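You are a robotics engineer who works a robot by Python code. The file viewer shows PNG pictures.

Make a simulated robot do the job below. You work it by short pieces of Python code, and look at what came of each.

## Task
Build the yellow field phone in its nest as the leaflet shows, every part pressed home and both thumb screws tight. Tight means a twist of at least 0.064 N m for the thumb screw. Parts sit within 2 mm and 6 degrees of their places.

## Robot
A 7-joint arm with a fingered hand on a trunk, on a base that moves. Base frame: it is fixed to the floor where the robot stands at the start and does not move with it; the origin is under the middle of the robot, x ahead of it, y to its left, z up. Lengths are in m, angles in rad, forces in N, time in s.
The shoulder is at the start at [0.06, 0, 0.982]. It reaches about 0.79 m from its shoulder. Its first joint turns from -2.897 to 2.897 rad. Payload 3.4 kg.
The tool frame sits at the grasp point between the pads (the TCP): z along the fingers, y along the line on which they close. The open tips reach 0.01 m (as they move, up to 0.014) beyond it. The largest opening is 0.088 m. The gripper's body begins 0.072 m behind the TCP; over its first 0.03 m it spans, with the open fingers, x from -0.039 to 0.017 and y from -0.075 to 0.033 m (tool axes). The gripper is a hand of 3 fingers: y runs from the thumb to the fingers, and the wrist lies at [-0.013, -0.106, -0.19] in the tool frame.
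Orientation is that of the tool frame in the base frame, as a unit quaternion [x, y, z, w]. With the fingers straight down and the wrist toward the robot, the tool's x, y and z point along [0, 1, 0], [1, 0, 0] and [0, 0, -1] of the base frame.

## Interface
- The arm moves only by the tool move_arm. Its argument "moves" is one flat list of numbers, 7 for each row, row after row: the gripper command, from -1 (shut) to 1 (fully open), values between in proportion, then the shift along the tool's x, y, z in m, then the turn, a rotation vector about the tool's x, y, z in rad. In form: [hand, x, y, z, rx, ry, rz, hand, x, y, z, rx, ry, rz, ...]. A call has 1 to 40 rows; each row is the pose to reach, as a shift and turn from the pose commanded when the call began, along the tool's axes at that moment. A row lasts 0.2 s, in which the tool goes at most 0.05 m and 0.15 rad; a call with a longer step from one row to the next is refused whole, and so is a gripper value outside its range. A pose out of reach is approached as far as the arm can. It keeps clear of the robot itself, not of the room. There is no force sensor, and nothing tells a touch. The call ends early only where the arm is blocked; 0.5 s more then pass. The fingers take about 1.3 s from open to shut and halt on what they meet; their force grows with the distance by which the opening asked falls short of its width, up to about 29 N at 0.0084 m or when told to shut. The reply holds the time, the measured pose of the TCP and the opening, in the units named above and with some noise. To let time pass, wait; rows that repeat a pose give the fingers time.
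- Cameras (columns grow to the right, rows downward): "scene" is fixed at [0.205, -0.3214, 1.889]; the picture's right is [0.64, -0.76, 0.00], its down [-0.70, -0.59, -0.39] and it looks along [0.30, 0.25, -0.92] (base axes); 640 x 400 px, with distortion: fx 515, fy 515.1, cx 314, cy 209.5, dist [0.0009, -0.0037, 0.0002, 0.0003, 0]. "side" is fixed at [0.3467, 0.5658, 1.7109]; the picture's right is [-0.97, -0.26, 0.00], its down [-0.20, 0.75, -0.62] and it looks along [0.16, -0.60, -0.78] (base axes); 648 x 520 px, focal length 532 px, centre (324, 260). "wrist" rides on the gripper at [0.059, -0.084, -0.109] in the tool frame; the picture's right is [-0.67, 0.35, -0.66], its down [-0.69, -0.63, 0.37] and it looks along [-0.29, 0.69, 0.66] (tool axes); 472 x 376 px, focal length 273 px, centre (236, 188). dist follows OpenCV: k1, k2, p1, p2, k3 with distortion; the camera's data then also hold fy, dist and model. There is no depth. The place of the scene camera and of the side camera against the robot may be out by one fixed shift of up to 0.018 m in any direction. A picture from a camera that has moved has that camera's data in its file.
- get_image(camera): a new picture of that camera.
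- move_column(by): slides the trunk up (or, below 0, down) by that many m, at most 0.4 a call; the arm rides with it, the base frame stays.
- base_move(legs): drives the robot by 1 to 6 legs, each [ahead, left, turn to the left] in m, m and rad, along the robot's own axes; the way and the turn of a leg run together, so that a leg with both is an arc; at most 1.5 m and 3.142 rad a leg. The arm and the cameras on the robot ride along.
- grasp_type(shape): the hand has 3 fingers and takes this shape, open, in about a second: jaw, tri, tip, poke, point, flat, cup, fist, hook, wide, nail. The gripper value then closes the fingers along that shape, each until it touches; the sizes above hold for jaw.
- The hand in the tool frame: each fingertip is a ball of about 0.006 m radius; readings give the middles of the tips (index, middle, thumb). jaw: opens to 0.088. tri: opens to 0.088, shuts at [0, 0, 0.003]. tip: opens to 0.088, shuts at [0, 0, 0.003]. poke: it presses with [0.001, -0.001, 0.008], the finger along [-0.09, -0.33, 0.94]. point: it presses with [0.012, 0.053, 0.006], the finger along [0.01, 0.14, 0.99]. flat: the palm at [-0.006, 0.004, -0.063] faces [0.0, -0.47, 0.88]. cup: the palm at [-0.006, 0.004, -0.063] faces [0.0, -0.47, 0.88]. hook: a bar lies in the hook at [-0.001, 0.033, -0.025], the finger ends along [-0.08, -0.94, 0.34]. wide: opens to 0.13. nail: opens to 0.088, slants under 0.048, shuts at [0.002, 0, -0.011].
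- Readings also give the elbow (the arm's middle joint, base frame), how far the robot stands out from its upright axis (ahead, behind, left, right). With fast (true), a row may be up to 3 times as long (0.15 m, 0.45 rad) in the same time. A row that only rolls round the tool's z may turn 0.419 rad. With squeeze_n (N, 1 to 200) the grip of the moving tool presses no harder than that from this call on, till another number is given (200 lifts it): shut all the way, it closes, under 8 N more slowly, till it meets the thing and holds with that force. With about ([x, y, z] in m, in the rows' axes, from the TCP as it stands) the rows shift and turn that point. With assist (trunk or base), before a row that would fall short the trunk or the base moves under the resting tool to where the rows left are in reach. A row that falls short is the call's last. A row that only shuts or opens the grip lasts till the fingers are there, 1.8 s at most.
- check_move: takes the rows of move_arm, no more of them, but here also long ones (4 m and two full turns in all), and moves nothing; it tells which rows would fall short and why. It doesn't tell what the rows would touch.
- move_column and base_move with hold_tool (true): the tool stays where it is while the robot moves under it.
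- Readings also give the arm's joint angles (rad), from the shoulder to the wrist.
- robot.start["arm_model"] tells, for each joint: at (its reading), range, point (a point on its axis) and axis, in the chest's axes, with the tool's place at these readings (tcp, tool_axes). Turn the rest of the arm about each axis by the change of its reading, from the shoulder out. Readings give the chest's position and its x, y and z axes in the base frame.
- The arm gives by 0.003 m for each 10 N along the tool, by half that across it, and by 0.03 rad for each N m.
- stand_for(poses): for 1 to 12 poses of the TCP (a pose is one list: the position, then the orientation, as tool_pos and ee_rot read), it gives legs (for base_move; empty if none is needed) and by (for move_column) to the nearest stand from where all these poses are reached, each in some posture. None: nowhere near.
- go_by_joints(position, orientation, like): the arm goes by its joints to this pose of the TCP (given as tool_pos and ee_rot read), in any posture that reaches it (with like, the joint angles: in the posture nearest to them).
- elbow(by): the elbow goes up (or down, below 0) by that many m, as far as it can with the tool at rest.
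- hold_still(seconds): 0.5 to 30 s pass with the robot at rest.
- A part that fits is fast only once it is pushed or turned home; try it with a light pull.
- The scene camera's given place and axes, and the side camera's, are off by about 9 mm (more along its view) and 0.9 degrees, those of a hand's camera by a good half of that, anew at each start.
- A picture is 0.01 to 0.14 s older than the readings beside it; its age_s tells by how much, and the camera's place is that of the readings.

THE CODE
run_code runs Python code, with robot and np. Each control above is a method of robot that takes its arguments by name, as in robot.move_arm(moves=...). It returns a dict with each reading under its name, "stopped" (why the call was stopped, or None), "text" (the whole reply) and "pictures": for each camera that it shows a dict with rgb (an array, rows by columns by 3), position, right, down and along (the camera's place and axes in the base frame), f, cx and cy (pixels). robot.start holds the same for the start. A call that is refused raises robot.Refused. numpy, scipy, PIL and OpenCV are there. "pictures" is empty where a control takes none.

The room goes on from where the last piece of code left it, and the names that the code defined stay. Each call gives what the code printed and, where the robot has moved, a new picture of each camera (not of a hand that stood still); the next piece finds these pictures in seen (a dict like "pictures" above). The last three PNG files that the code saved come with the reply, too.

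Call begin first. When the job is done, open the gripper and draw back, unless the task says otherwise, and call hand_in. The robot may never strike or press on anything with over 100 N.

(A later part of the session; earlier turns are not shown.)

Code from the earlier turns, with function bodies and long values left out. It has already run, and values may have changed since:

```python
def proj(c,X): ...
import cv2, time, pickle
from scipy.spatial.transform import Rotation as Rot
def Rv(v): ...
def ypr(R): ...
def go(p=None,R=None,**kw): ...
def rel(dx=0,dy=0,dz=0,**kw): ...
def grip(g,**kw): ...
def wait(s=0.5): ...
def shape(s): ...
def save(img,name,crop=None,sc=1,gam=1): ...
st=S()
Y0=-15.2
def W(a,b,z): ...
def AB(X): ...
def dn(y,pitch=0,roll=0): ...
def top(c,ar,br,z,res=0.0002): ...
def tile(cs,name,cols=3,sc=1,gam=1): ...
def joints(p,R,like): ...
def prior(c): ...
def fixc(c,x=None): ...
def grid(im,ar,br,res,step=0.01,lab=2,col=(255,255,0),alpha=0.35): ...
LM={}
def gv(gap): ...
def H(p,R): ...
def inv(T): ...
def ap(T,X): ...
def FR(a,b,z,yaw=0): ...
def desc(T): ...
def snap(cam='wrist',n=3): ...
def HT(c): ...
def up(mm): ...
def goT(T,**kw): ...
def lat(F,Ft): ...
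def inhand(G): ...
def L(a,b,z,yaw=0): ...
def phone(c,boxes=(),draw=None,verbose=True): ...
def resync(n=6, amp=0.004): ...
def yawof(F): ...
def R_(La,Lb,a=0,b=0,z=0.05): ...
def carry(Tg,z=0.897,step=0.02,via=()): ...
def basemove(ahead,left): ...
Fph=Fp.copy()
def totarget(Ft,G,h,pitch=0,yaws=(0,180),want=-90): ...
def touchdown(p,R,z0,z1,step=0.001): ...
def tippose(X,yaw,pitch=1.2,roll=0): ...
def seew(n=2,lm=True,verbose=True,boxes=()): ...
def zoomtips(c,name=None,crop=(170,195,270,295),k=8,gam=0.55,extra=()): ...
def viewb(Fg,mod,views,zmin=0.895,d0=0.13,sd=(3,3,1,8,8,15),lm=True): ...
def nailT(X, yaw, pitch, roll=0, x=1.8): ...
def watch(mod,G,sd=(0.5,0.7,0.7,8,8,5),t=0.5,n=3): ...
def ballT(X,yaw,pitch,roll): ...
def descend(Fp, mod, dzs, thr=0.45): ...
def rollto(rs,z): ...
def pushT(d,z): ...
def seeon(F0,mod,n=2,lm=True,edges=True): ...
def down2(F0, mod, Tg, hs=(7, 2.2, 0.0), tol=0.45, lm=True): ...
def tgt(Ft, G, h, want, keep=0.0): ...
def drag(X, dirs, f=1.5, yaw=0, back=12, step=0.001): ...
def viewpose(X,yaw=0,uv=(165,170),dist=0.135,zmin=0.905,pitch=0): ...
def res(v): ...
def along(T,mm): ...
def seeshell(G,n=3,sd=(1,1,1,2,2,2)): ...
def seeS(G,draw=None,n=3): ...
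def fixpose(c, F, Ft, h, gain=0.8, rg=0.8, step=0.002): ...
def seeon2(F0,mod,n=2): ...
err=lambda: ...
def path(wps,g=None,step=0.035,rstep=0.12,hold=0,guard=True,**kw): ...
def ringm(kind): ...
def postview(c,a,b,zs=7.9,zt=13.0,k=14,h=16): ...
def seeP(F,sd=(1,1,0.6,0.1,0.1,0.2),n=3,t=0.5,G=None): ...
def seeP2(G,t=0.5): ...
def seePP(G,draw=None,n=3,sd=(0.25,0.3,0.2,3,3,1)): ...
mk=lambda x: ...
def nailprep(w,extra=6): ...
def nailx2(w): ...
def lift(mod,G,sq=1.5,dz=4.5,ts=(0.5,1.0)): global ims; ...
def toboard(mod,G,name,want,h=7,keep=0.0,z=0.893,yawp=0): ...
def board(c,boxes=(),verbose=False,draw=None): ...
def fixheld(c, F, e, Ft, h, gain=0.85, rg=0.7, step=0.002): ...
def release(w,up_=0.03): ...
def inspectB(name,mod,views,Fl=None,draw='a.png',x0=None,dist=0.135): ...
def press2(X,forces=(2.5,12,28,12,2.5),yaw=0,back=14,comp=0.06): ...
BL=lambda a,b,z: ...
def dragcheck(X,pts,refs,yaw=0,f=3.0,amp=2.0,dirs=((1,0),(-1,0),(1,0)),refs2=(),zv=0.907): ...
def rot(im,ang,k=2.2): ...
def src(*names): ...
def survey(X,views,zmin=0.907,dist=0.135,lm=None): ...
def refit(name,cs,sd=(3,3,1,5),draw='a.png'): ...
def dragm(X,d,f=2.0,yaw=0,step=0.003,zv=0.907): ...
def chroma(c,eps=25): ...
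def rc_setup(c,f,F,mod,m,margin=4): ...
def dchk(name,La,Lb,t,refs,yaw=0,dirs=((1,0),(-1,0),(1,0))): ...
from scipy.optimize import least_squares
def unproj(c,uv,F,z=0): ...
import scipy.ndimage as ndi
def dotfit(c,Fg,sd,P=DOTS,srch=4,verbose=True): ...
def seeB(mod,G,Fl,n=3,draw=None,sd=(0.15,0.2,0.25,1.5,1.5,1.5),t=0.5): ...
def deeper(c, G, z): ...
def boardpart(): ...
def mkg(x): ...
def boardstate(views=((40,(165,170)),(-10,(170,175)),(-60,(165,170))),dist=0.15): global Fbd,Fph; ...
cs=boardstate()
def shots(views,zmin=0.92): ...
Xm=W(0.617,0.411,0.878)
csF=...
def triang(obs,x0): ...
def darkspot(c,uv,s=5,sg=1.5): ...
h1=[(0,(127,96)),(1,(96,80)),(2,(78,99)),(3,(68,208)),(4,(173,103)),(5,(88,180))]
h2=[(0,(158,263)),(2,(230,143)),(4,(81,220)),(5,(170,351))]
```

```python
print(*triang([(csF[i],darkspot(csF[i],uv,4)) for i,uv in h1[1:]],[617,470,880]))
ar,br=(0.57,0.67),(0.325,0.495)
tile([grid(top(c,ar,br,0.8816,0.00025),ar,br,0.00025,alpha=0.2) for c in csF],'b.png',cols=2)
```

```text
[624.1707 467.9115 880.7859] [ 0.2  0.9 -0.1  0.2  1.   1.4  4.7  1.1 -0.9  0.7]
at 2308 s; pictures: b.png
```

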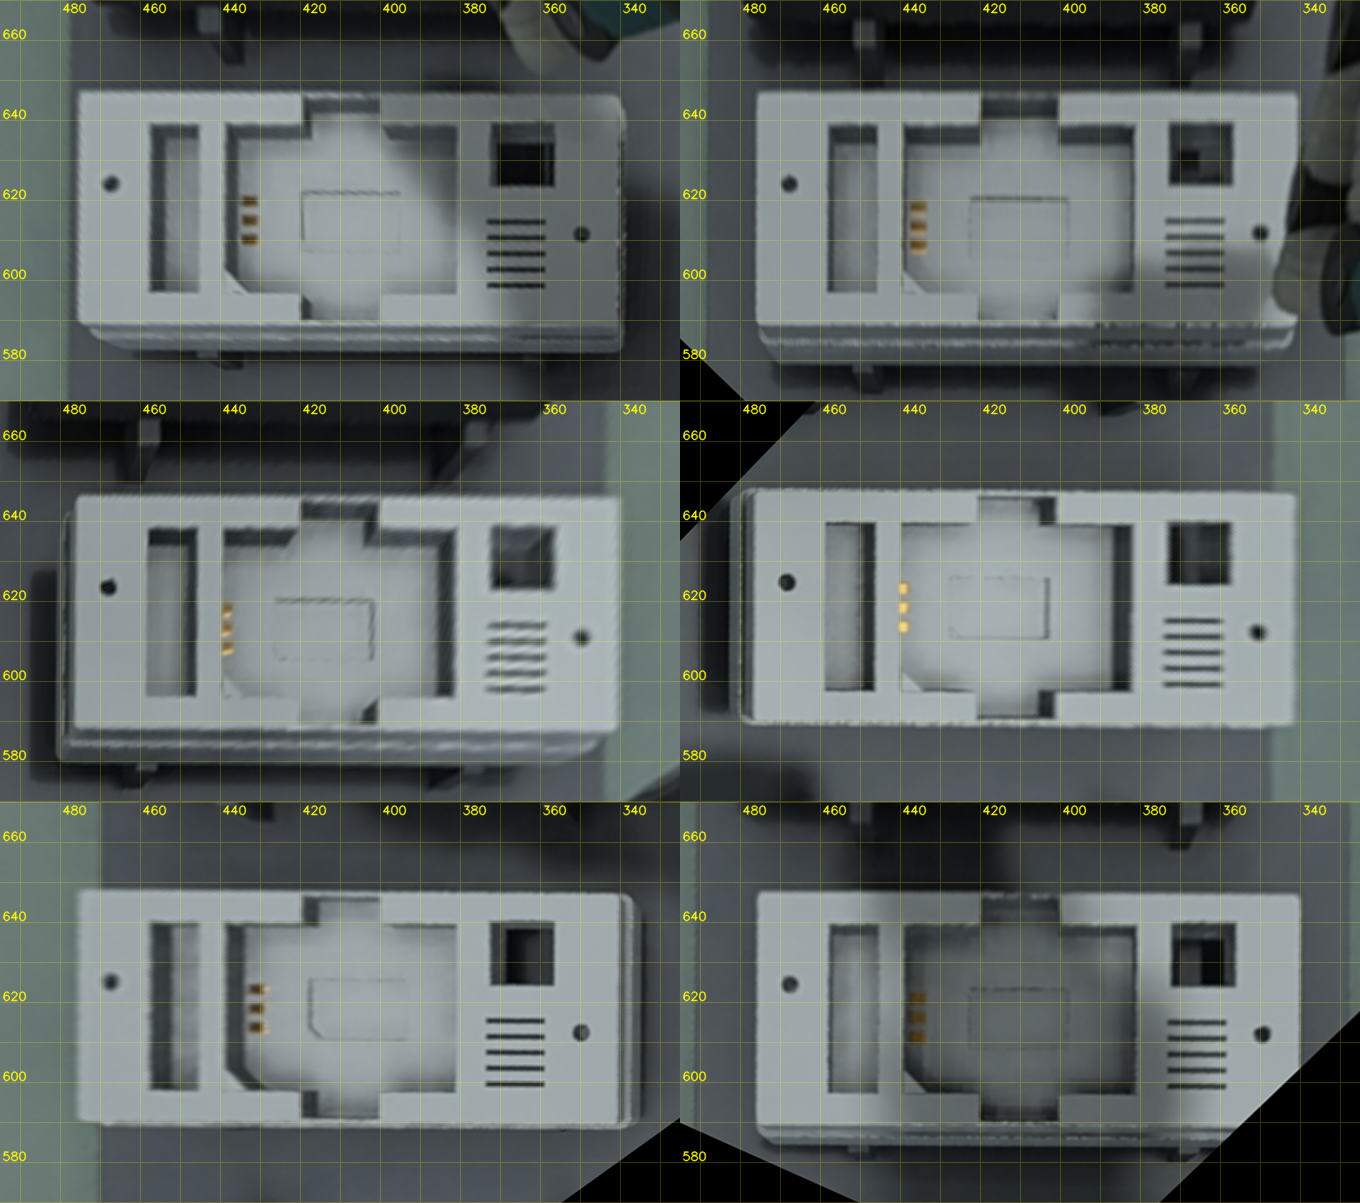

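```python
def rsegs(poly,z,pol,trim=1.0,only=None):
    # poly CCW seen from above (local a,b mm); pol +1: inside brighter; 0: either
    P=np.array(poly,float); A=0.5*np.sum(P[:,0]*np.roll(P[:,1],-1)-P[:,1]*np.roll(P[:,0],-1))
    if A<0: P=P[::-1]
    out=[]
    for i in range(len(P)):
        p,q_=P[i],P[(i+1)%len(P)]; d=q_-p; l=np.linalg.norm(d); d=d/l
        if l>2*trim+0.2: out.append((np.r_[p+d*trim,z],np.r_[q_-d*trim,z],pol,only))
    return out
def rct(a,b,La,Lb): return np.array([[a+La/2,b+Lb/2],[a-La/2,b+Lb/2],[a-La/2,b-Lb/2],[a+La/2,b-Lb/2]])
def hidden(C,X,boxes):
    h=np.zeros(len(X),bool)
    for Fb,La,Lb,z0,z1 in boxes:
        o=ap(inv(Fb),C)*1e3; d=ap(inv(Fb),X)*1e3-o; lo=np.array([-La/2,-Lb/2,z0]); hi=np.array([La/2,Lb/2,z1])
        with np.errstate(divide='ignore',invalid='ignore'): t0=(lo-o)/d; t1=(hi-o)/d
        h|=np.minimum(np.maximum(t0,t1).min(1),0.995)>np.minimum(t0,t1).max(1)
    return h
def eobs(c,F,segs,S=3,ming=4,w=(1/3,1/3,1/3),sp=2.0,boxes=(),img=None):
    f=fixc(c); im=ndi.gaussian_filter((c['rgb'] if img is None else img)@np.array(w,np.float32),0.6); C=np.array(f['position']); Cl=ap(inv(F),C)*1e3; out=[]
    ss=np.arange(-S-1,S+1.01,0.25)
    for k,(p,q_,pol,only) in enumerate(segs):
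        d=q_-p; l=np.linalg.norm(d); nin=np.array([-d[1],d[0],0])/max(np.linalg.norm(d[:2]),1e-9); facing=-(Cl-(p+q_)/2)@nin>0
        if only=='near' and not facing: continue
        if only=='far' and facing: continue
        n=max(1,int(l/sp)); t=(np.arange(n)+0.5)/n; X=p+t[:,None]*d; Xw=ap(F,X/1e3)
        uv=proj(f,Xw)[:,:2]; tg=proj(f,ap(F,(X+0.1*d/l)/1e3))[:,:2]-uv; tg/=np.linalg.norm(tg,axis=1,keepdims=True); N=np.c_[-tg[:,1],tg[:,0]]
        N*=np.sign(((proj(f,ap(F,(X+0.1*nin)/1e3))[:,:2]-uv)*N).sum(1))[:,None]
        ok_=(uv[:,0]>S+3)&(uv[:,0]<471-S-3)&(uv[:,1]>S+3)&(uv[:,1]<375-S-3)&(((Xw-C)@np.array(f['along']))>0.02)
        if boxes: ok_&=~hidden(C,Xw,boxes)
        for i in np.nonzero(ok_)[0]:
            pts=uv[i]+ss[:,None]*N[i]
            if c['mask'][np.round(pts[::4,1]).astype(int),np.round(pts[::4,0]).astype(int)].any(): continue
            pr=np.mean([ndi.map_coordinates(im,[pts[:,1]+o*tg[i,1],pts[:,0]+o*tg[i,0]],order=1) for o in (-1,0,1)],0)
            g_=(pr[8:]-pr[:-8])/2; g_=g_*pol if pol else np.abs(g_); s=ss[4:-4]; j=(g_*(1-0.25*(s/S)**2)).argmax()
            while 0<j<len(g_)-1 and max(g_[j-1],g_[j+1])>g_[j]: j+=1 if g_[j+1]>g_[j-1] else -1
            if j==0 or j==len(g_)-1 or g_[j]<ming: continue
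            lo,hi=max(0,j-3),min(len(g_),j+4); ww=np.clip(g_[lo:hi]-0.7*g_[j],0,None); out.append((k,t[i],*(uv[i]+(ww@s[lo:hi]/ww.sum())*N[i]),*N[i]))
    return np.array(out).reshape(-1,6)
def eres(f,F,segs,O):
    if not len(O): return np.zeros(0)
    P=np.array([s[0] for s in segs]); Q=np.array([s[1] for s in segs]); k=O[:,0].astype(int); X=P[k]+O[:,1:2]*(Q[k]-P[k])
    return ((proj(f,ap(F,X/1e3))[:,:2]-O[:,2:4])*O[:,4:6]).sum(1)
def DX(x): return H(np.array(x[:3])/1e3,Rv(np.radians(x[3:6])))
def rob(r,s=0.35): r=r/s; return np.sign(r)*np.sqrt(np.log1p(r*r/2)*2)*0.6
def edraw(c,items,k=3,pad=15,gam=0.8,O=None):
    f=fixc(c); Ls=[(proj(f,ap(F,np.array([s[0],s[1]])/1e3))[:,:2],col) for F,segs,col in items for s in segs]; A=np.concatenate([l for l,_ in Ls])
    u0,v0=np.clip(A.min(0)-pad,0,[440,340]).astype(int); u1,v1=np.clip(A.max(0)+pad,[u0+20,v0+20],[472,376]).astype(int)
    im=cv2.resize((255*(np.clip(c['rgb'][v0:v1,u0:u1],0,255)/255)**gam).astype(np.uint8),None,fx=k,fy=k,interpolation=cv2.INTER_CUBIC); T=lambda p:tuple(np.round(((np.clip(p,-2000,2000)-[u0,v0]+0.5)*k-0.5)*16).astype(int).tolist())
    for l,col in Ls: cv2.line(im,T(l[0]),T(l[1]),col,1,cv2.LINE_AA,4)
    if O is not None:
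        for o in O: cv2.circle(im,T(o[2:4]),16,(0,255,0),-1,cv2.LINE_AA,4)
    return im
def jfit(cs,F0,mk,x0,xsd,gsd=(2,2,2,0.01,0.01,2),vsd=(0.5,0.5,0.5,0.15,0.15,0.15),Ss=(4,2.5,1.5),**kw):
    nx=len(x0); x0=np.array(x0,float); v=np.r_[x0,np.zeros(6+6*len(cs))]; fs=[fixc(c) for c in cs]; sd=np.r_[xsd,gsd,np.tile(vsd,len(cs))]; v0=v.copy()
    Fv=lambda v,i:F0@DX(v[nx:nx+6])@DX(v[nx+6+6*i:nx+12+6*i])
    for S in Ss:
        sg=mk(v[:nx]); Os=[eobs(c,Fv(v,i),sg,S,**kw) for i,c in enumerate(cs)]
        def fun(v):
            sg=mk(v[:nx]); return np.r_[np.concatenate([rob(eres(fs[i],Fv(v,i),sg,Os[i]),0.35*max(1,S/1.5)) for i in range(len(cs))]),(v-v0)/sd]
        v=least_squares(fun,v,x_scale=np.minimum(sd,0.5),max_nfev=25).x
    sg=mk(v[:nx]); r=np.concatenate([eres(fs[i],Fv(v,i),sg,Os[i]) for i in range(len(cs))]); print('x',v[:nx].round(2),'n',len(r),'mad %.2f'%np.median(np.abs(r)),'views',v[nx+6:].reshape(-1,6)[:,:3].round(1).tolist())
    F=F0@DX(v[nx:nx+6]); print(desc(F)); return v[:nx],F,[Fv(v,i) for i in range(len(cs))],Os
def midsegs(x):
    La,Lb,ca,cb,cw,sb,sLa,sLb,b1,b0,bLa,z0=x
    sg=rsegs(rct(0,0,La,Lb),0,1,3)+rsegs(rct(ca,cb,cw,cw),0,-1,1.2)+rsegs(rct(0,sb,sLa,sLb),0,-1,1.2)
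    bay=rsegs(rct(0,(b1+b0)/2,bLa,b1-b0),0,-1,1.5)
    for p,q_,pol,o in bay:
        if abs(p[0]-q_[0])<0.1:
            s=np.sign(q_[1]-p[1]); lo,hi=(p,q_) if s>0 else (q_,p); A=[(lo,np.r_[lo[0],-9.5,0]),(np.r_[lo[0],13,0],hi-[0,5*(lo[0]<0),0])]
            sg+=[((a_,b_) if s>0 else (b_,a_))+(pol,o) for a_,b_ in A]
        elif p[1]>0: sg.append((p,q_+[5,0,0],pol,o))
        else: sg.append((p,q_,pol,o))
    return sg+rsegs(rct(0,0,62,140),z0,1,5,'near')
xm,Fm,Fvs,Os=jfit(csF,FR(618.3,408.0,881.6,0),midsegs,[57.8,135.5,13.6,-43.7,15.7,43.7,42.5,12.5,31,-26.6,42.5,-15],[1]*11+[2])
tile([edraw(c,[(F,midsegs(xm),(255,0,255))],k=2.6,O=O) for c,F,O in zip(csF,Fvs,Os)],'b.png',cols=3)
```

```text
x [ 59.19 136.55  14.2  -43.97  16.06  43.97  42.55  12.65  31.33 -27.31  42.66 -14.03] n 2201 mad 0.10 views [[0.0, 0.5, -0.5], [0.6, 0.3, -0.2], [-0.2, -0.6, 0.1], [0.2, -0.5, 0.2], [-0.6, 0.6, 0.2], [0.0, -0.2, 0.1]]
abz [618.61 408.58 880.22] yaw -0.32 tilt(about b,a) 0.00 -0.00
at 2308 s; pictures: b.png
```

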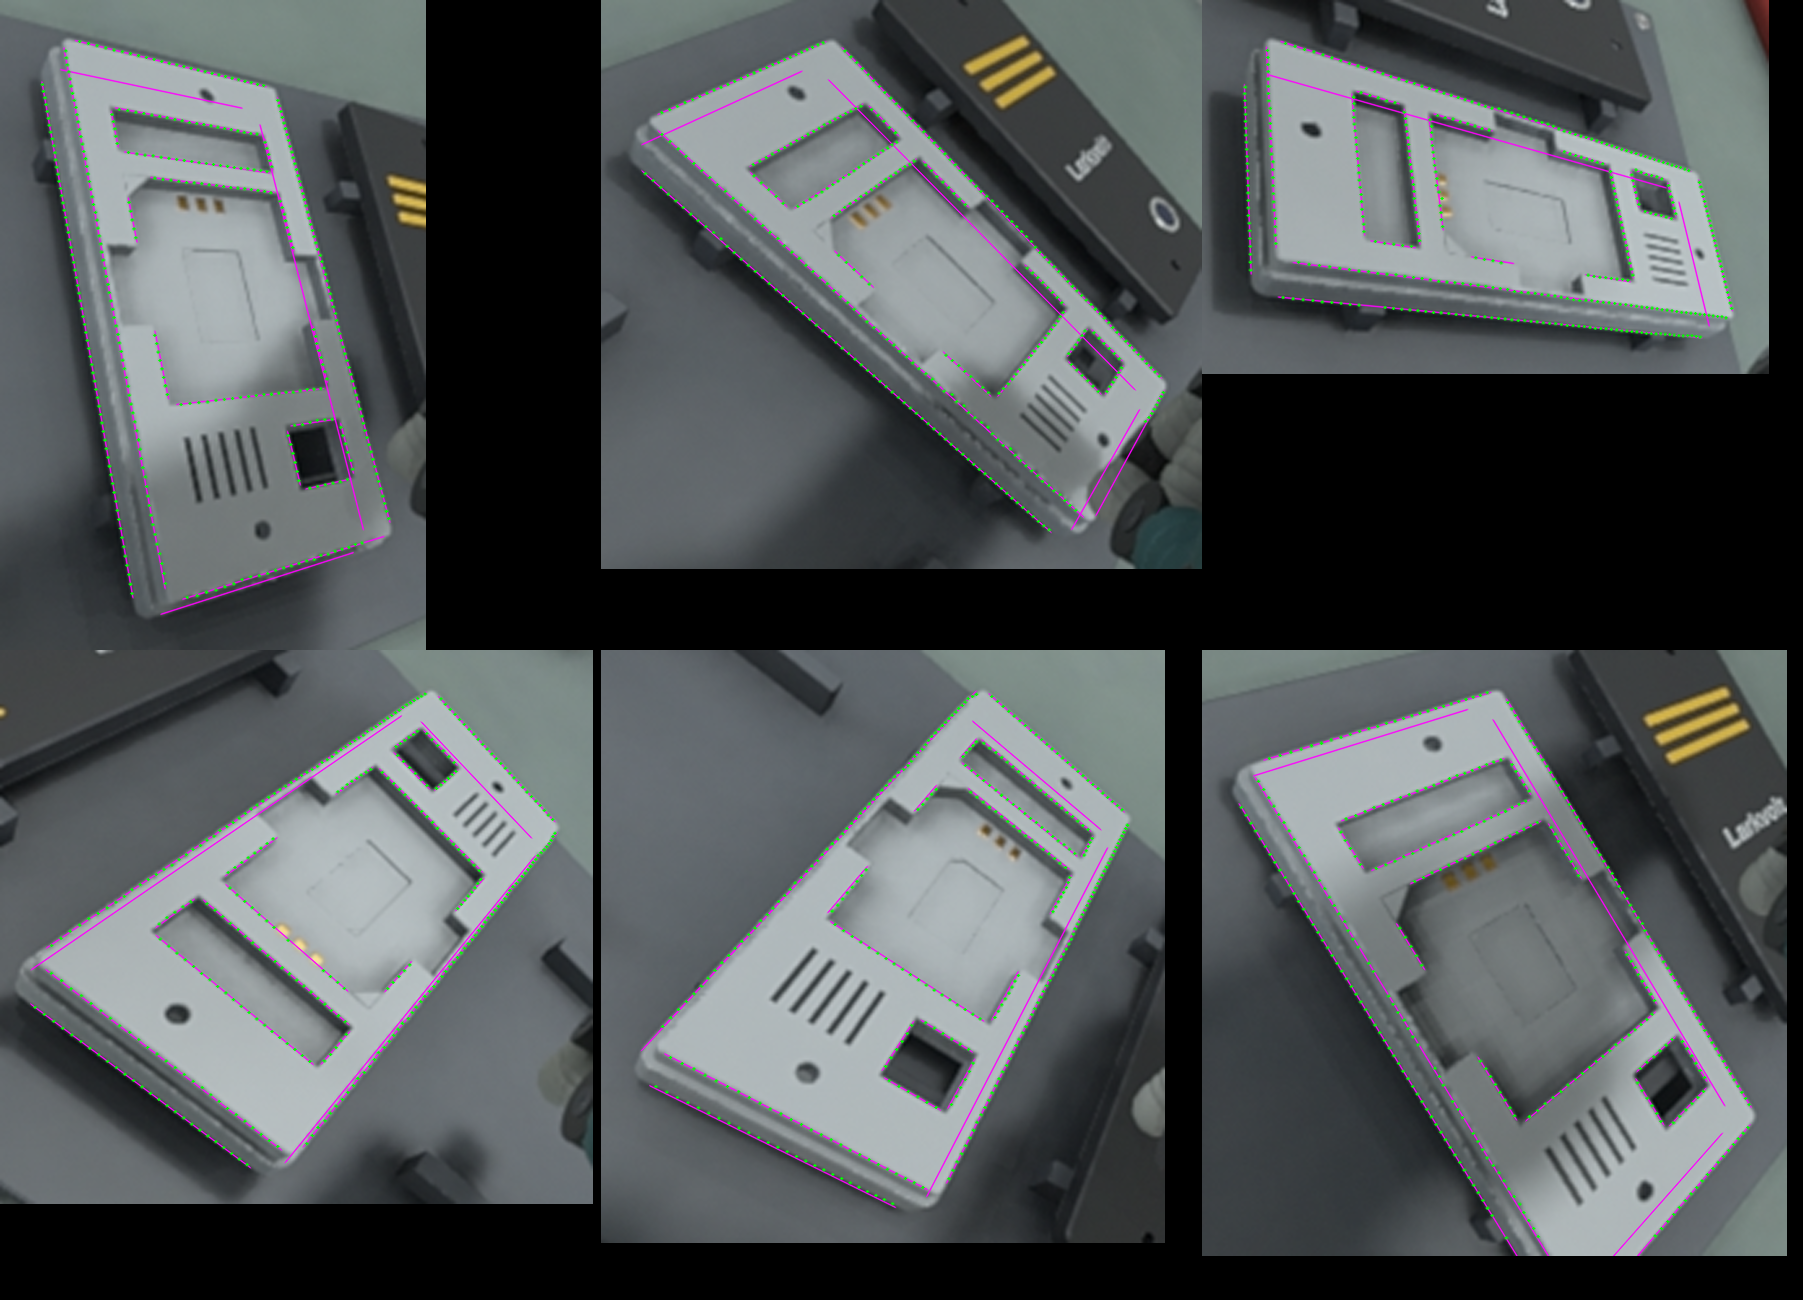

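```python
def planeview(c,F,O,U,V,ur,vr,res=0.1):
    uu,vv=np.meshgrid(np.arange(ur[0],ur[1],res),np.arange(vr[1],vr[0],-res)); X=np.array(O,float)+uu[...,None]*np.array(U,float)+vv[...,None]*np.array(V,float)
    uv=proj(fixc(c),ap(F,X.reshape(-1,3)/1e3))[:,:2].reshape(*uu.shape,2).astype(np.float32); im=cv2.remap(np.clip(c['rgb'],0,255).astype(np.uint8),uv[...,0],uv[...,1],cv2.INTER_CUBIC)
    im=(255*(im/255)**0.75).astype(np.uint8)
    for v in range(int(np.ceil(vr[0]/2)*2),int(vr[1]),2):
        y=int((vr[1]-v)/res); cv2.line(im,(0,y),(25,y),(255,255,0),1); cv2.putText(im,str(v),(28,y+4),0,0.4,(255,255,0))
    return im
ims_=[planeview(csF[i],Fvs[i],(-31,0,0),(0,-1,0),(0,0,1),(-75,-15),(-20,4)) for i in (1,2)]+[planeview(csF[3],Fvs[3],(0,70,0),(-1,0,0),(0,0,1),(-30,30),(-20,4)),planeview(csF[4],Fvs[4],(0,-70,0),(1,0,0),(0,0,1),(-30,30),(-20,4))]
ims_+=[planeview(c,c['Fph'],(-31,0,0),(0,-1,0),(0,0,1),(-60,0),(-2,22)) for c in cs[1:]]
tile(ims_,'b.png',cols=2)
```

```text
at 2308 s; pictures: b.png
```

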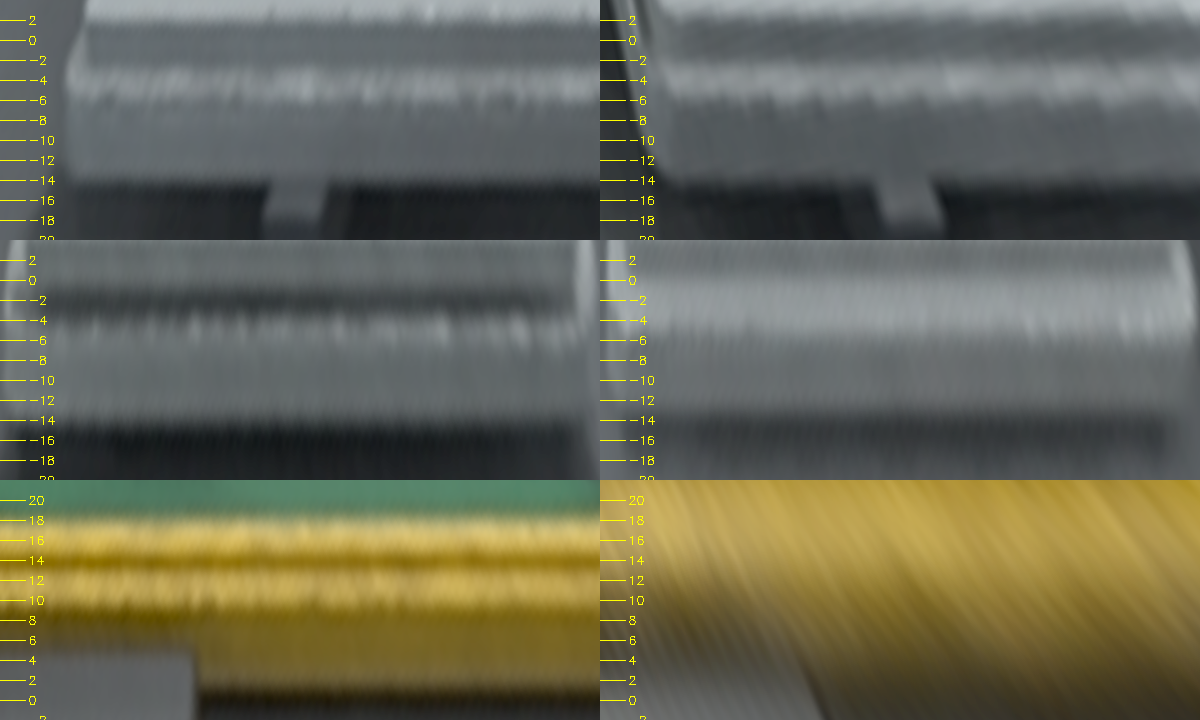

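```python
MID=midsegs(xm); FM0=Fm
def efit(c,segs,Fg,sd,Ss=(3,1.5),Fs=None,verbose=False,**kw):
    f=fixc(c); x=np.zeros(6) if Fs is None else None; sd=np.array(sd,float)
    if x is None: D=inv(Fg)@Fs; x=np.r_[D[:3,3]*1e3,np.degrees(Rot.from_matrix(D[:3,:3]).as_rotvec())]
    for S in Ss:
        O=eobs(c,Fg@DX(x),segs,S,**kw)
        if len(O)<6: print('efit: nothing'); st.fq=(0,0); st.O=O; return Fg
        x=least_squares(lambda x:np.r_[rob(eres(f,Fg@DX(x),segs,O),0.35*max(1,S/1.5)),x/sd],x,x_scale=np.minimum(sd,0.5)).x
    st.fq=(len(O),float(np.median(np.abs(eres(f,Fg@DX(x),segs,O))))); st.O=O
    return Fg@DX(x)
go(W(0.60,0.40,0.93),dn(0)); shape('jaw'); grip(gv(0.074),squeeze_n=200)
tp=np.mean([snap(n=1)['tips'] for _ in range(1)],0); print((tp*1e3).round(1),st.last['finger_gap'])
def jawT(F,z,pitch=1.2,dy=0,x=-1.5,tz=4.0,yaw=0):
    R=dn(yawof(F)+yaw,pitch); return H(ap(F,np.array([dy,0,z])/1e3)-R@np.array([x,0,tz])/1e3,R)
Tg=jawT(FM0,-9.5); goT(up(24)@Tg,step=0.015); wait(0.5); c=snap(n=3)
F=efit(c,MID,FM0,(2,2,2,0.3,0.3,0.5)); print(lat(F,FM0).round(2),st.fq,(ap(inv(F),ap(HT(c),c['tips']))*1e3).round(1))
save(edraw(c,[(F,MID,(255,0,255))],k=2.6,O=st.O),'a.png')
```

```text
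[[  6.   40.    5.4]
 [ -9.   43.2   3.2]
 [ -0.1 -43.3   2.8]] 0.0773
[-0.25  0.29 -0.18 -0.12  0.14 -0.03] (268, 0.08887402876184525) [[ 40.5   6.7  13.4]
 [ 43.   -6.3  15.6]
 [-43.5   2.4  13.7]]
at 2313 s; pictures: scene, wrist, side, a.png
```

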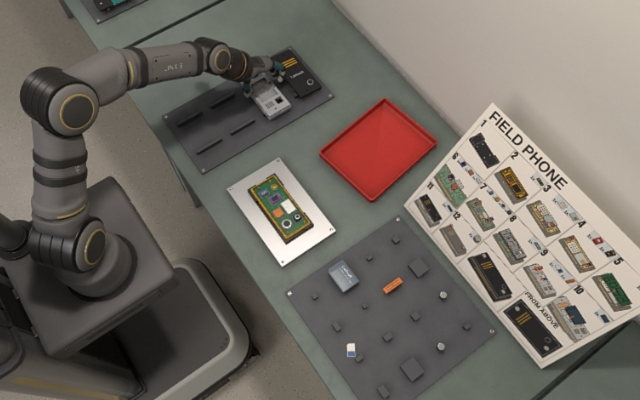

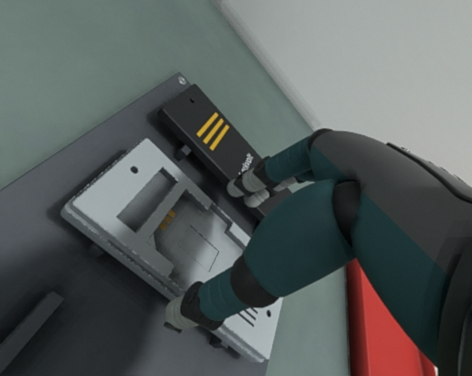

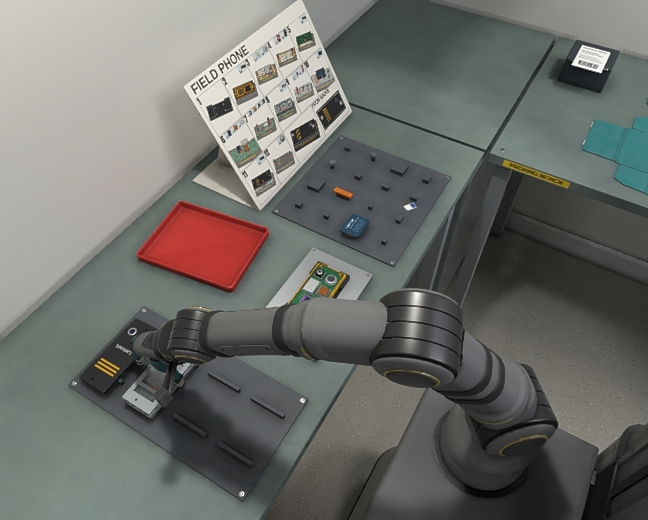

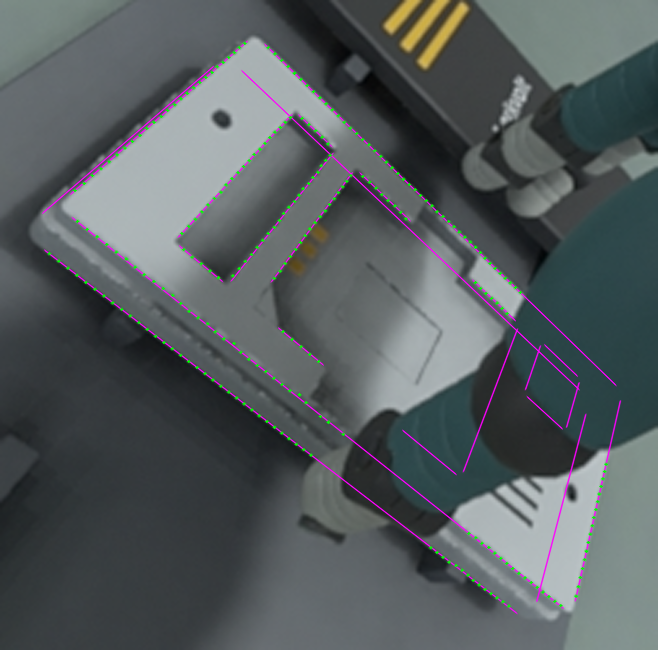

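```python
ar,br=(0.655,0.755),(0.325,0.495)
tile([grid(top(c_,ar,br,0.874,0.00025),ar,br,0.00025,alpha=0.2) for c_ in csF],'b.png',cols=2,gam=0.6)
```

```text
at 2313 s; pictures: b.png
```

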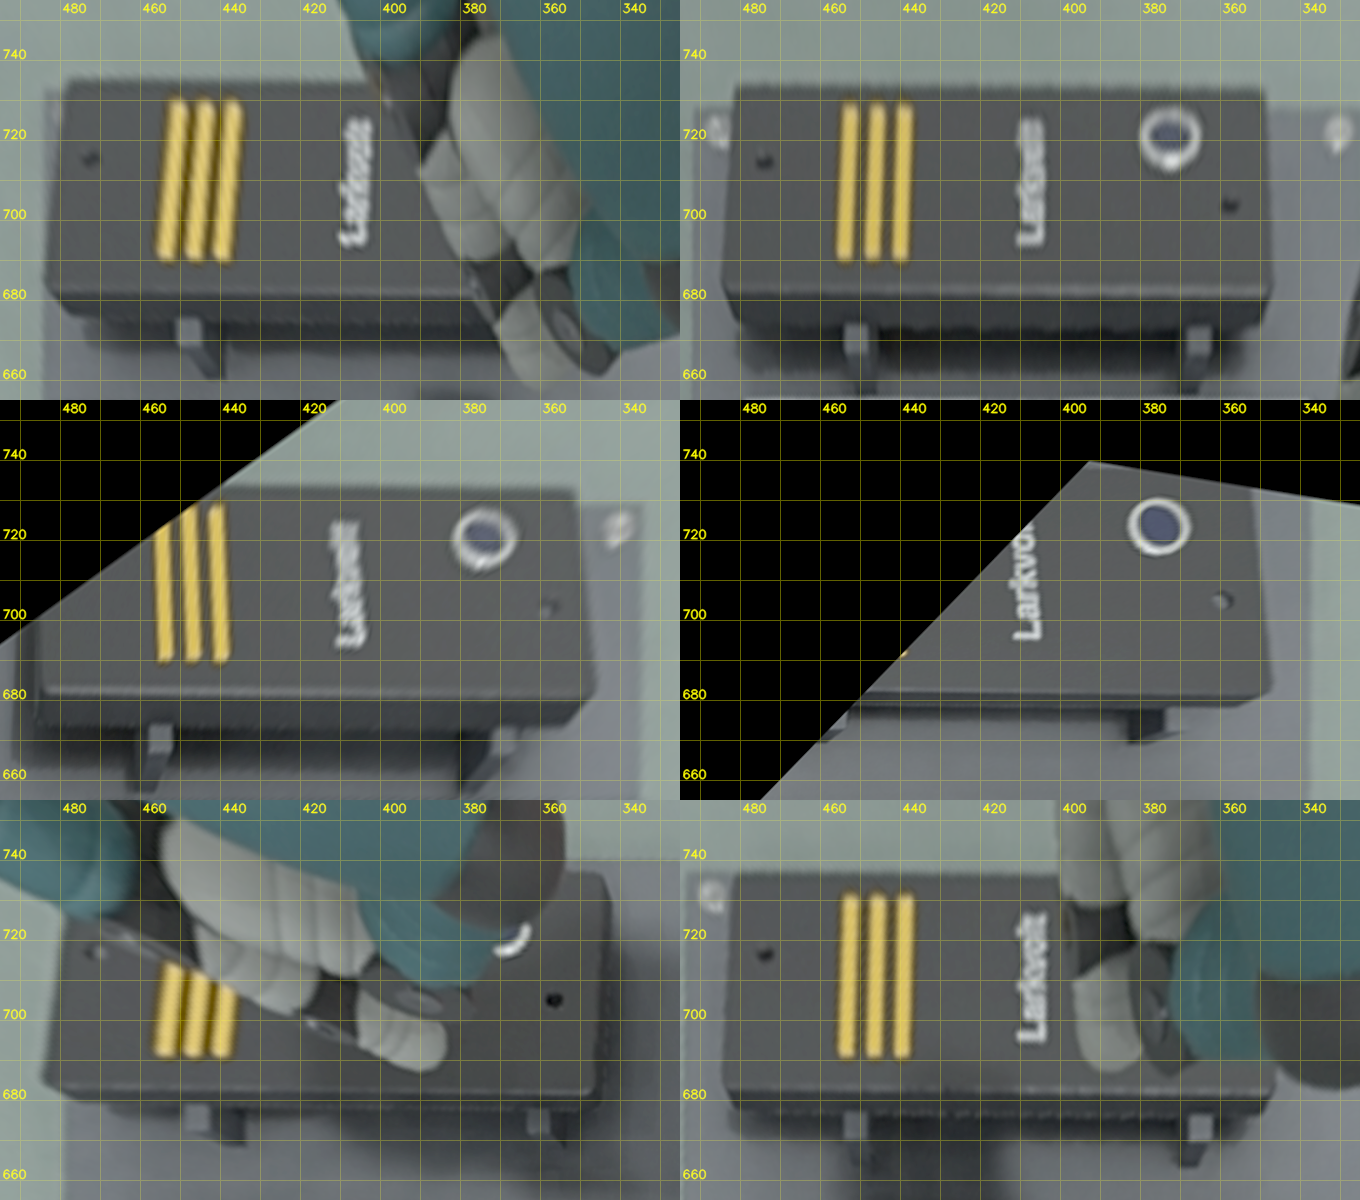

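```python
def seeM(segs,Fg,sd,t=0.5,n=3,**kw):
    wait(t); c=snap(n=n); F=efit(c,segs,Fg,sd,**kw); G=inv(HT(c))@F
    print('  t',st.last['time_s'],inhand(G),'yaw %.1f'%np.degrees(np.arctan2(G[0,0],G[1,0])),'gap',st.last['finger_gap'],'tips in part',(ap(inv(G),c['tips'])*1e3).round(1).tolist(),np.round(st.fq,2)); return c,G,F
Gw=inv(Tg)@FM0; print(inhand(Gw))
for h in (10,0,0):
    d=(F@inv(Gw))[:3,3]-HT(c)[:3,3]+[0,0,h/1e3]; go(c['cp']+d,step=0.005); c,G,F=seeM(MID,F,(1.5,1.5,1.5,0.3,0.3,0.4))
save(edraw(c,[(F,MID,(255,0,255))],k=2.6,O=st.O),'a.png')
```

```text
in hand xyz [-1.5  0.2 -5.5] tilt about y -0.0 about x 1.2
  t 2315.0 in hand xyz [-1.53  0.52  5.31] tilt about y 0.0 about x 1.5 yaw -0.1 gap 0.0778 tips in part [[40.1, 5.6, 1.1], [42.6, -7.4, 3.2], [-43.9, 1.3, 1.4]] [265.     0.09]
  t 2316.5 in hand xyz [-1.18 -0.3  -5.25] tilt about y 0.0 about x 1.5 yaw -0.2 gap 0.0778 tips in part [[41.2, 5.3, -9.5], [43.7, -7.7, -7.3], [-42.8, 1.0, -9.1]] [252.     0.09]
  t 2317.6 in hand xyz [-1.97 -0.19 -5.67] tilt about y 0.0 about x 1.4 yaw -0.1 gap 0.0778 tips in part [[41.1, 6.1, -9.9], [43.6, -6.9, -7.8], [-42.9, 1.8, -9.5]] [253.    0.1]
at 2318 s; pictures: scene, wrist, side, a.png
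```

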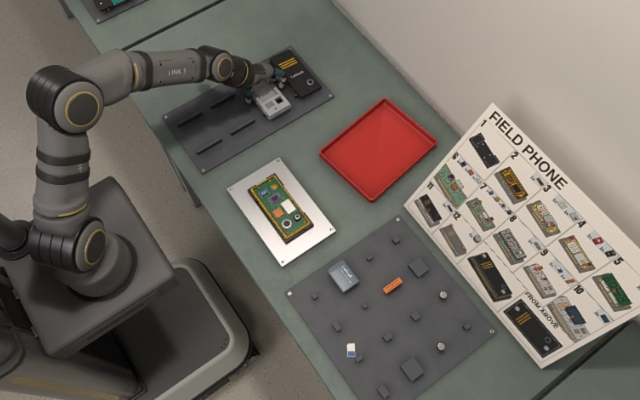

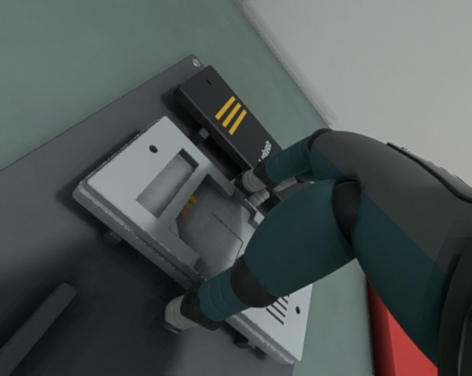

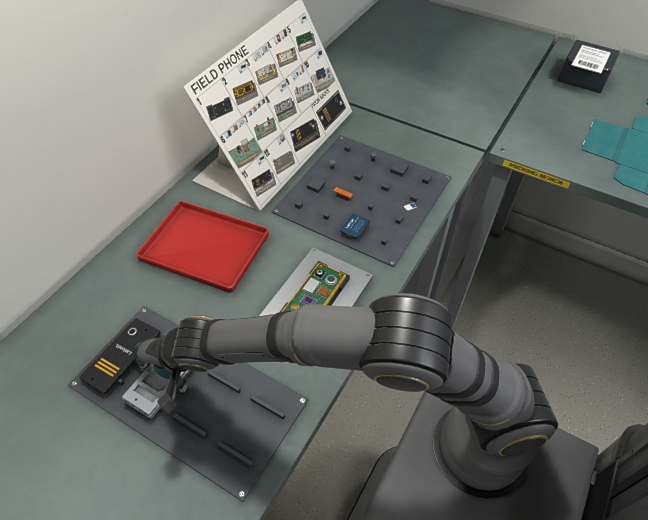

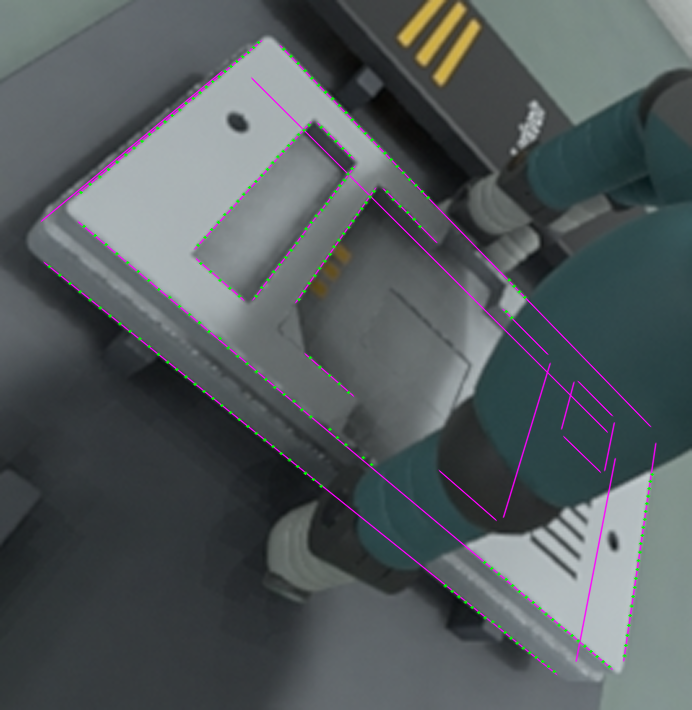

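```python
rel(dz=-0.0006,step=0.002); grip(-1,squeeze_n=10)
c,G,F=seeM(MID,F,(1.5,1.5,1.5,1.5,1,1.5),Ss=(5,3,1.5))
rel(dz=0.006,step=0.003)
for t in (0.5,1.5):
    wait(t); c=snap(n=3); F=efit(c,MID,HT(c)@G,(1,1,1,2,2,1.5),Ss=(5,3,1.5)); G=inv(HT(c))@F; print(st.last['time_s'],inhand(G),'yaw %.1f'%np.degrees(np.arctan2(G[0,0],G[1,0])),st.last['finger_gap'],(ap(inv(G),c['tips'])*1e3).round(1).tolist(),st.fq)
save(edraw(c,[(F,MID,(255,0,255))],k=2.6,O=st.O),'a.png')
```

```text
t 2320.0 in hand xyz [-1.43 -1.21 -6.12] tilt about y -0.0 about x 1.4 yaw 0.3 gap 0.062 tips in part [[34.5, 5.6, -9.6], [34.8, -8.1, -9.1], [-36.0, 2.0, -9.7]] [254.     0.09]
2321.5 in hand xyz [-1.28 -1.39 -6.24] tilt about y -1.0 about x 1.2 yaw -0.5 0.0609 [[34.6, 6.0, -9.7], [34.6, -7.0, -8.3], [-35.8, 1.6, -9.7]] (256, 0.08087902010635666)
2323.0 in hand xyz [-1.69 -1.78 -6.5 ] tilt about y 1.4 about x 1.1 yaw -0.1 0.059 [[34.2, 6.5, -9.4], [35.0, -7.2, -8.4], [-35.4, 1.8, -9.9]] (253, 0.1304388603775466)
at 2323 s; pictures: scene, wrist, side, a.png
```

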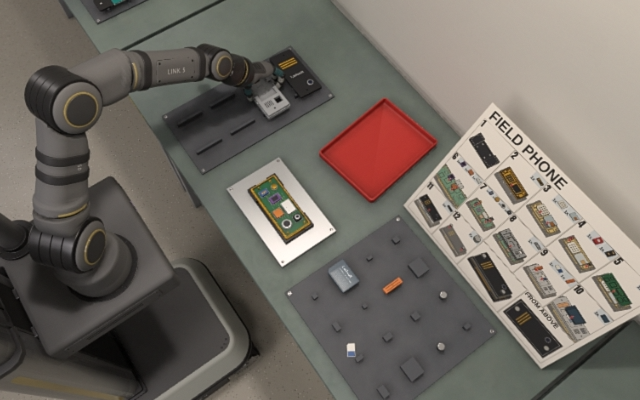

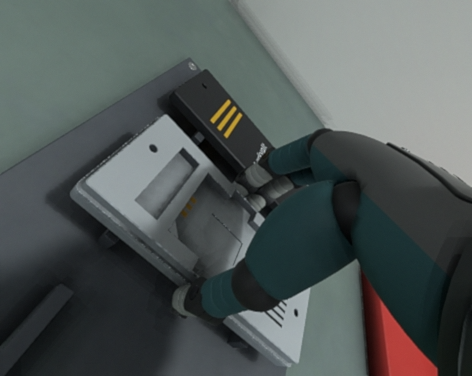

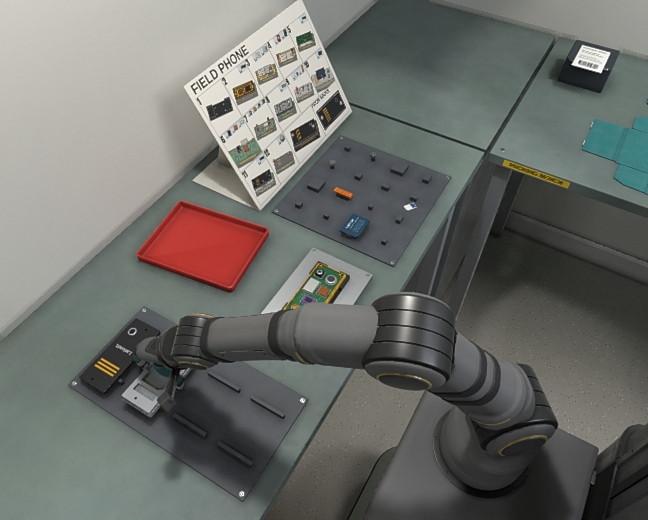

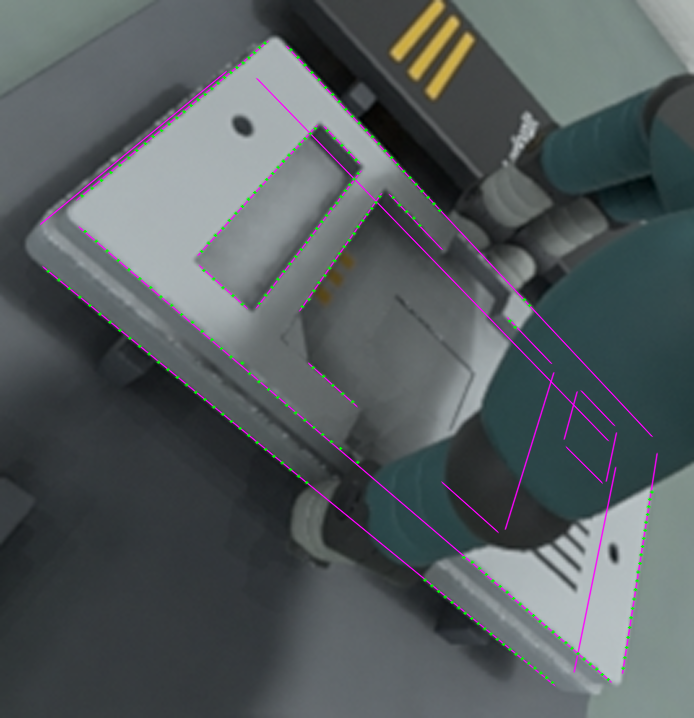

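```python
def heldM(segs,G,t=0.5,sd=(1,1,1,2,2,1.5),Ss=(5,3,1.5),n=3,c=None,**kw):
    if c is None: wait(t); c=snap(n=n)
    F=efit(c,segs,HT(c)@G,sd,Ss=Ss,**kw); G=inv(HT(c))@F
    print('  t',st.last['time_s'],inhand(G),'yaw %.1f'%np.degrees(np.arctan2(G[0,0],G[1,0])),st.last['finger_gap'],(ap(inv(G),c['tips'])*1e3).round(1).tolist(),np.round(st.fq,2)); return c,G,F
for t in (1.0,2.0): c,G,F=heldM(MID,G,t)
```

```text
t 2324.0 in hand xyz [-1.68 -1.79 -6.5 ] tilt about y 1.5 about x 1.1 yaw -0.1 0.059 [[34.3, 6.5, -9.4], [35.0, -7.2, -8.4], [-35.4, 1.8, -9.9]] [253.     0.11]
  t 2326.0 in hand xyz [-1.68 -1.79 -6.51] tilt about y 1.5 about x 1.1 yaw -0.1 0.059 [[34.3, 6.5, -9.4], [35.0, -7.2, -8.4], [-35.4, 1.8, -9.9]] [253.     0.12]
at 2326 s; pictures: scene, wrist, side
```

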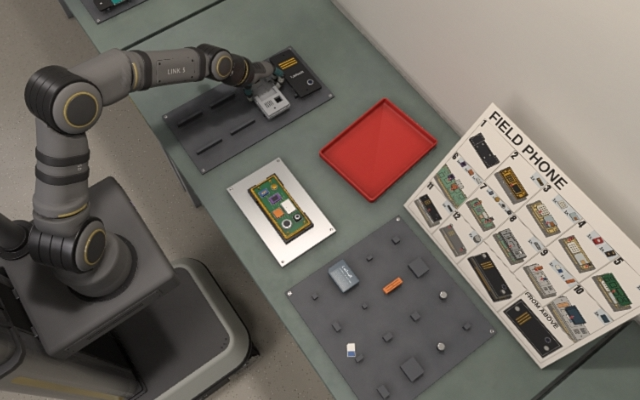

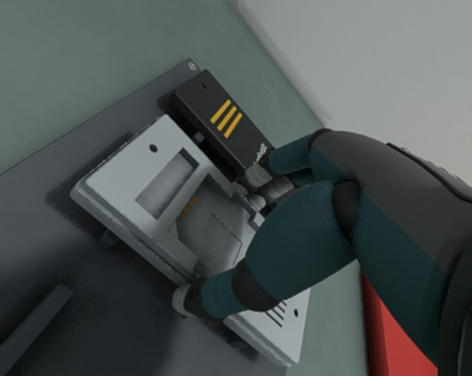

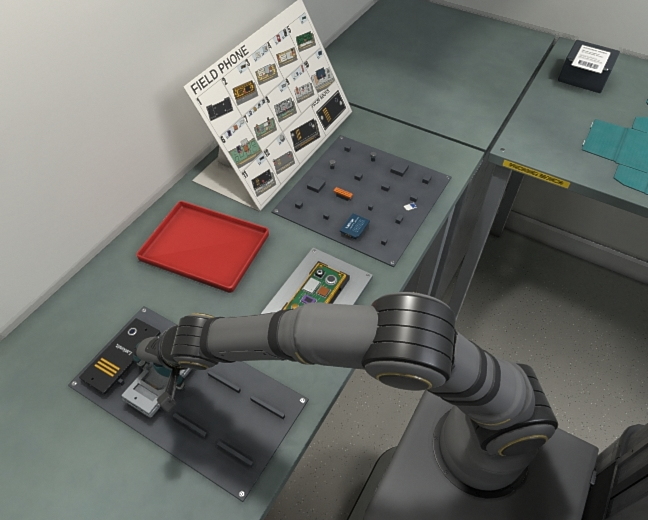

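```python
ZMID=24.0
def seeF(segs,G,Fl,box,sd=(0.5,0.5,0.5,1,1,0.8),t=0.5,draw='a.png',extra=(),Ss=(3,1.5),**kw):
    wait(t); c=snap(n=3); bx=[(HT(c)@G,)+tuple(box)]
    phone(c,boxes=bx,verbose=False); q0=st.fq; F=efit(c,segs,HT(c)@G,sd,Ss=Ss,**kw); Ft=c['Fph']@Fl; e=lat(F,Ft); G2=inv(HT(c))@F
    print('  t',st.last['time_s'],'ab h',e[:3].round(2),'tilt',e[3:5].round(2),'yaw',e[5].round(2),'|',(G2[:3,3]*1e3).round(2),np.round(st.fq,2),'gap',st.last['finger_gap'],'| h-cmd',(AB(c['P']-c['cp'])*1000).round(1),'h-read',(AB(c['P']-prior(c)[0])*1000).round(1),'shell',lat(c['Fph'],Fph)[[0,1,5]].round(2),np.round(q0,2))
    if draw: save(edraw(c,[(F,segs,(255,0,255)),(c['Fph'],list(extra) or rsegs(rct(0,0,62,140),9.5,1,0),(0,255,255))],k=2.8,pad=25),draw)
    return c,F,e,Ft
FlM=L(0,0,ZMID); Tg=up(14)@Fph@FlM@inv(G); print(AB(Tg[:3,3]),ypr(Tg[:3,:3])-[Y0,0,0])
carry(Tg,z=0.915,step=0.018)
c,F,e,Ft=seeF(MID,G,FlM,(62,140,-14,0),Ss=(5,3,1.5))
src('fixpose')
```

```text
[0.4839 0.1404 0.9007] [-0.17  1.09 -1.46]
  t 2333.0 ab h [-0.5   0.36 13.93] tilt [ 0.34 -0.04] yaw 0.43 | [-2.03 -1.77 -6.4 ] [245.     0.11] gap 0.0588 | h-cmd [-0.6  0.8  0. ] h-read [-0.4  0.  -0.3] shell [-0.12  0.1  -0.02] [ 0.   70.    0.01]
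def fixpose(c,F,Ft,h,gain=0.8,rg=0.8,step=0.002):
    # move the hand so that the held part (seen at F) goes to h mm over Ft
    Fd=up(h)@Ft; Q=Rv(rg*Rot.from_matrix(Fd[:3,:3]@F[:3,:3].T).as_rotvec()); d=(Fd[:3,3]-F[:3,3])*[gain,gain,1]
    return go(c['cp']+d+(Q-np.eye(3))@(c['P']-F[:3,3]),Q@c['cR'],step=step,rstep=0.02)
at 2333 s; pictures: scene, wrist, side, a.png
```

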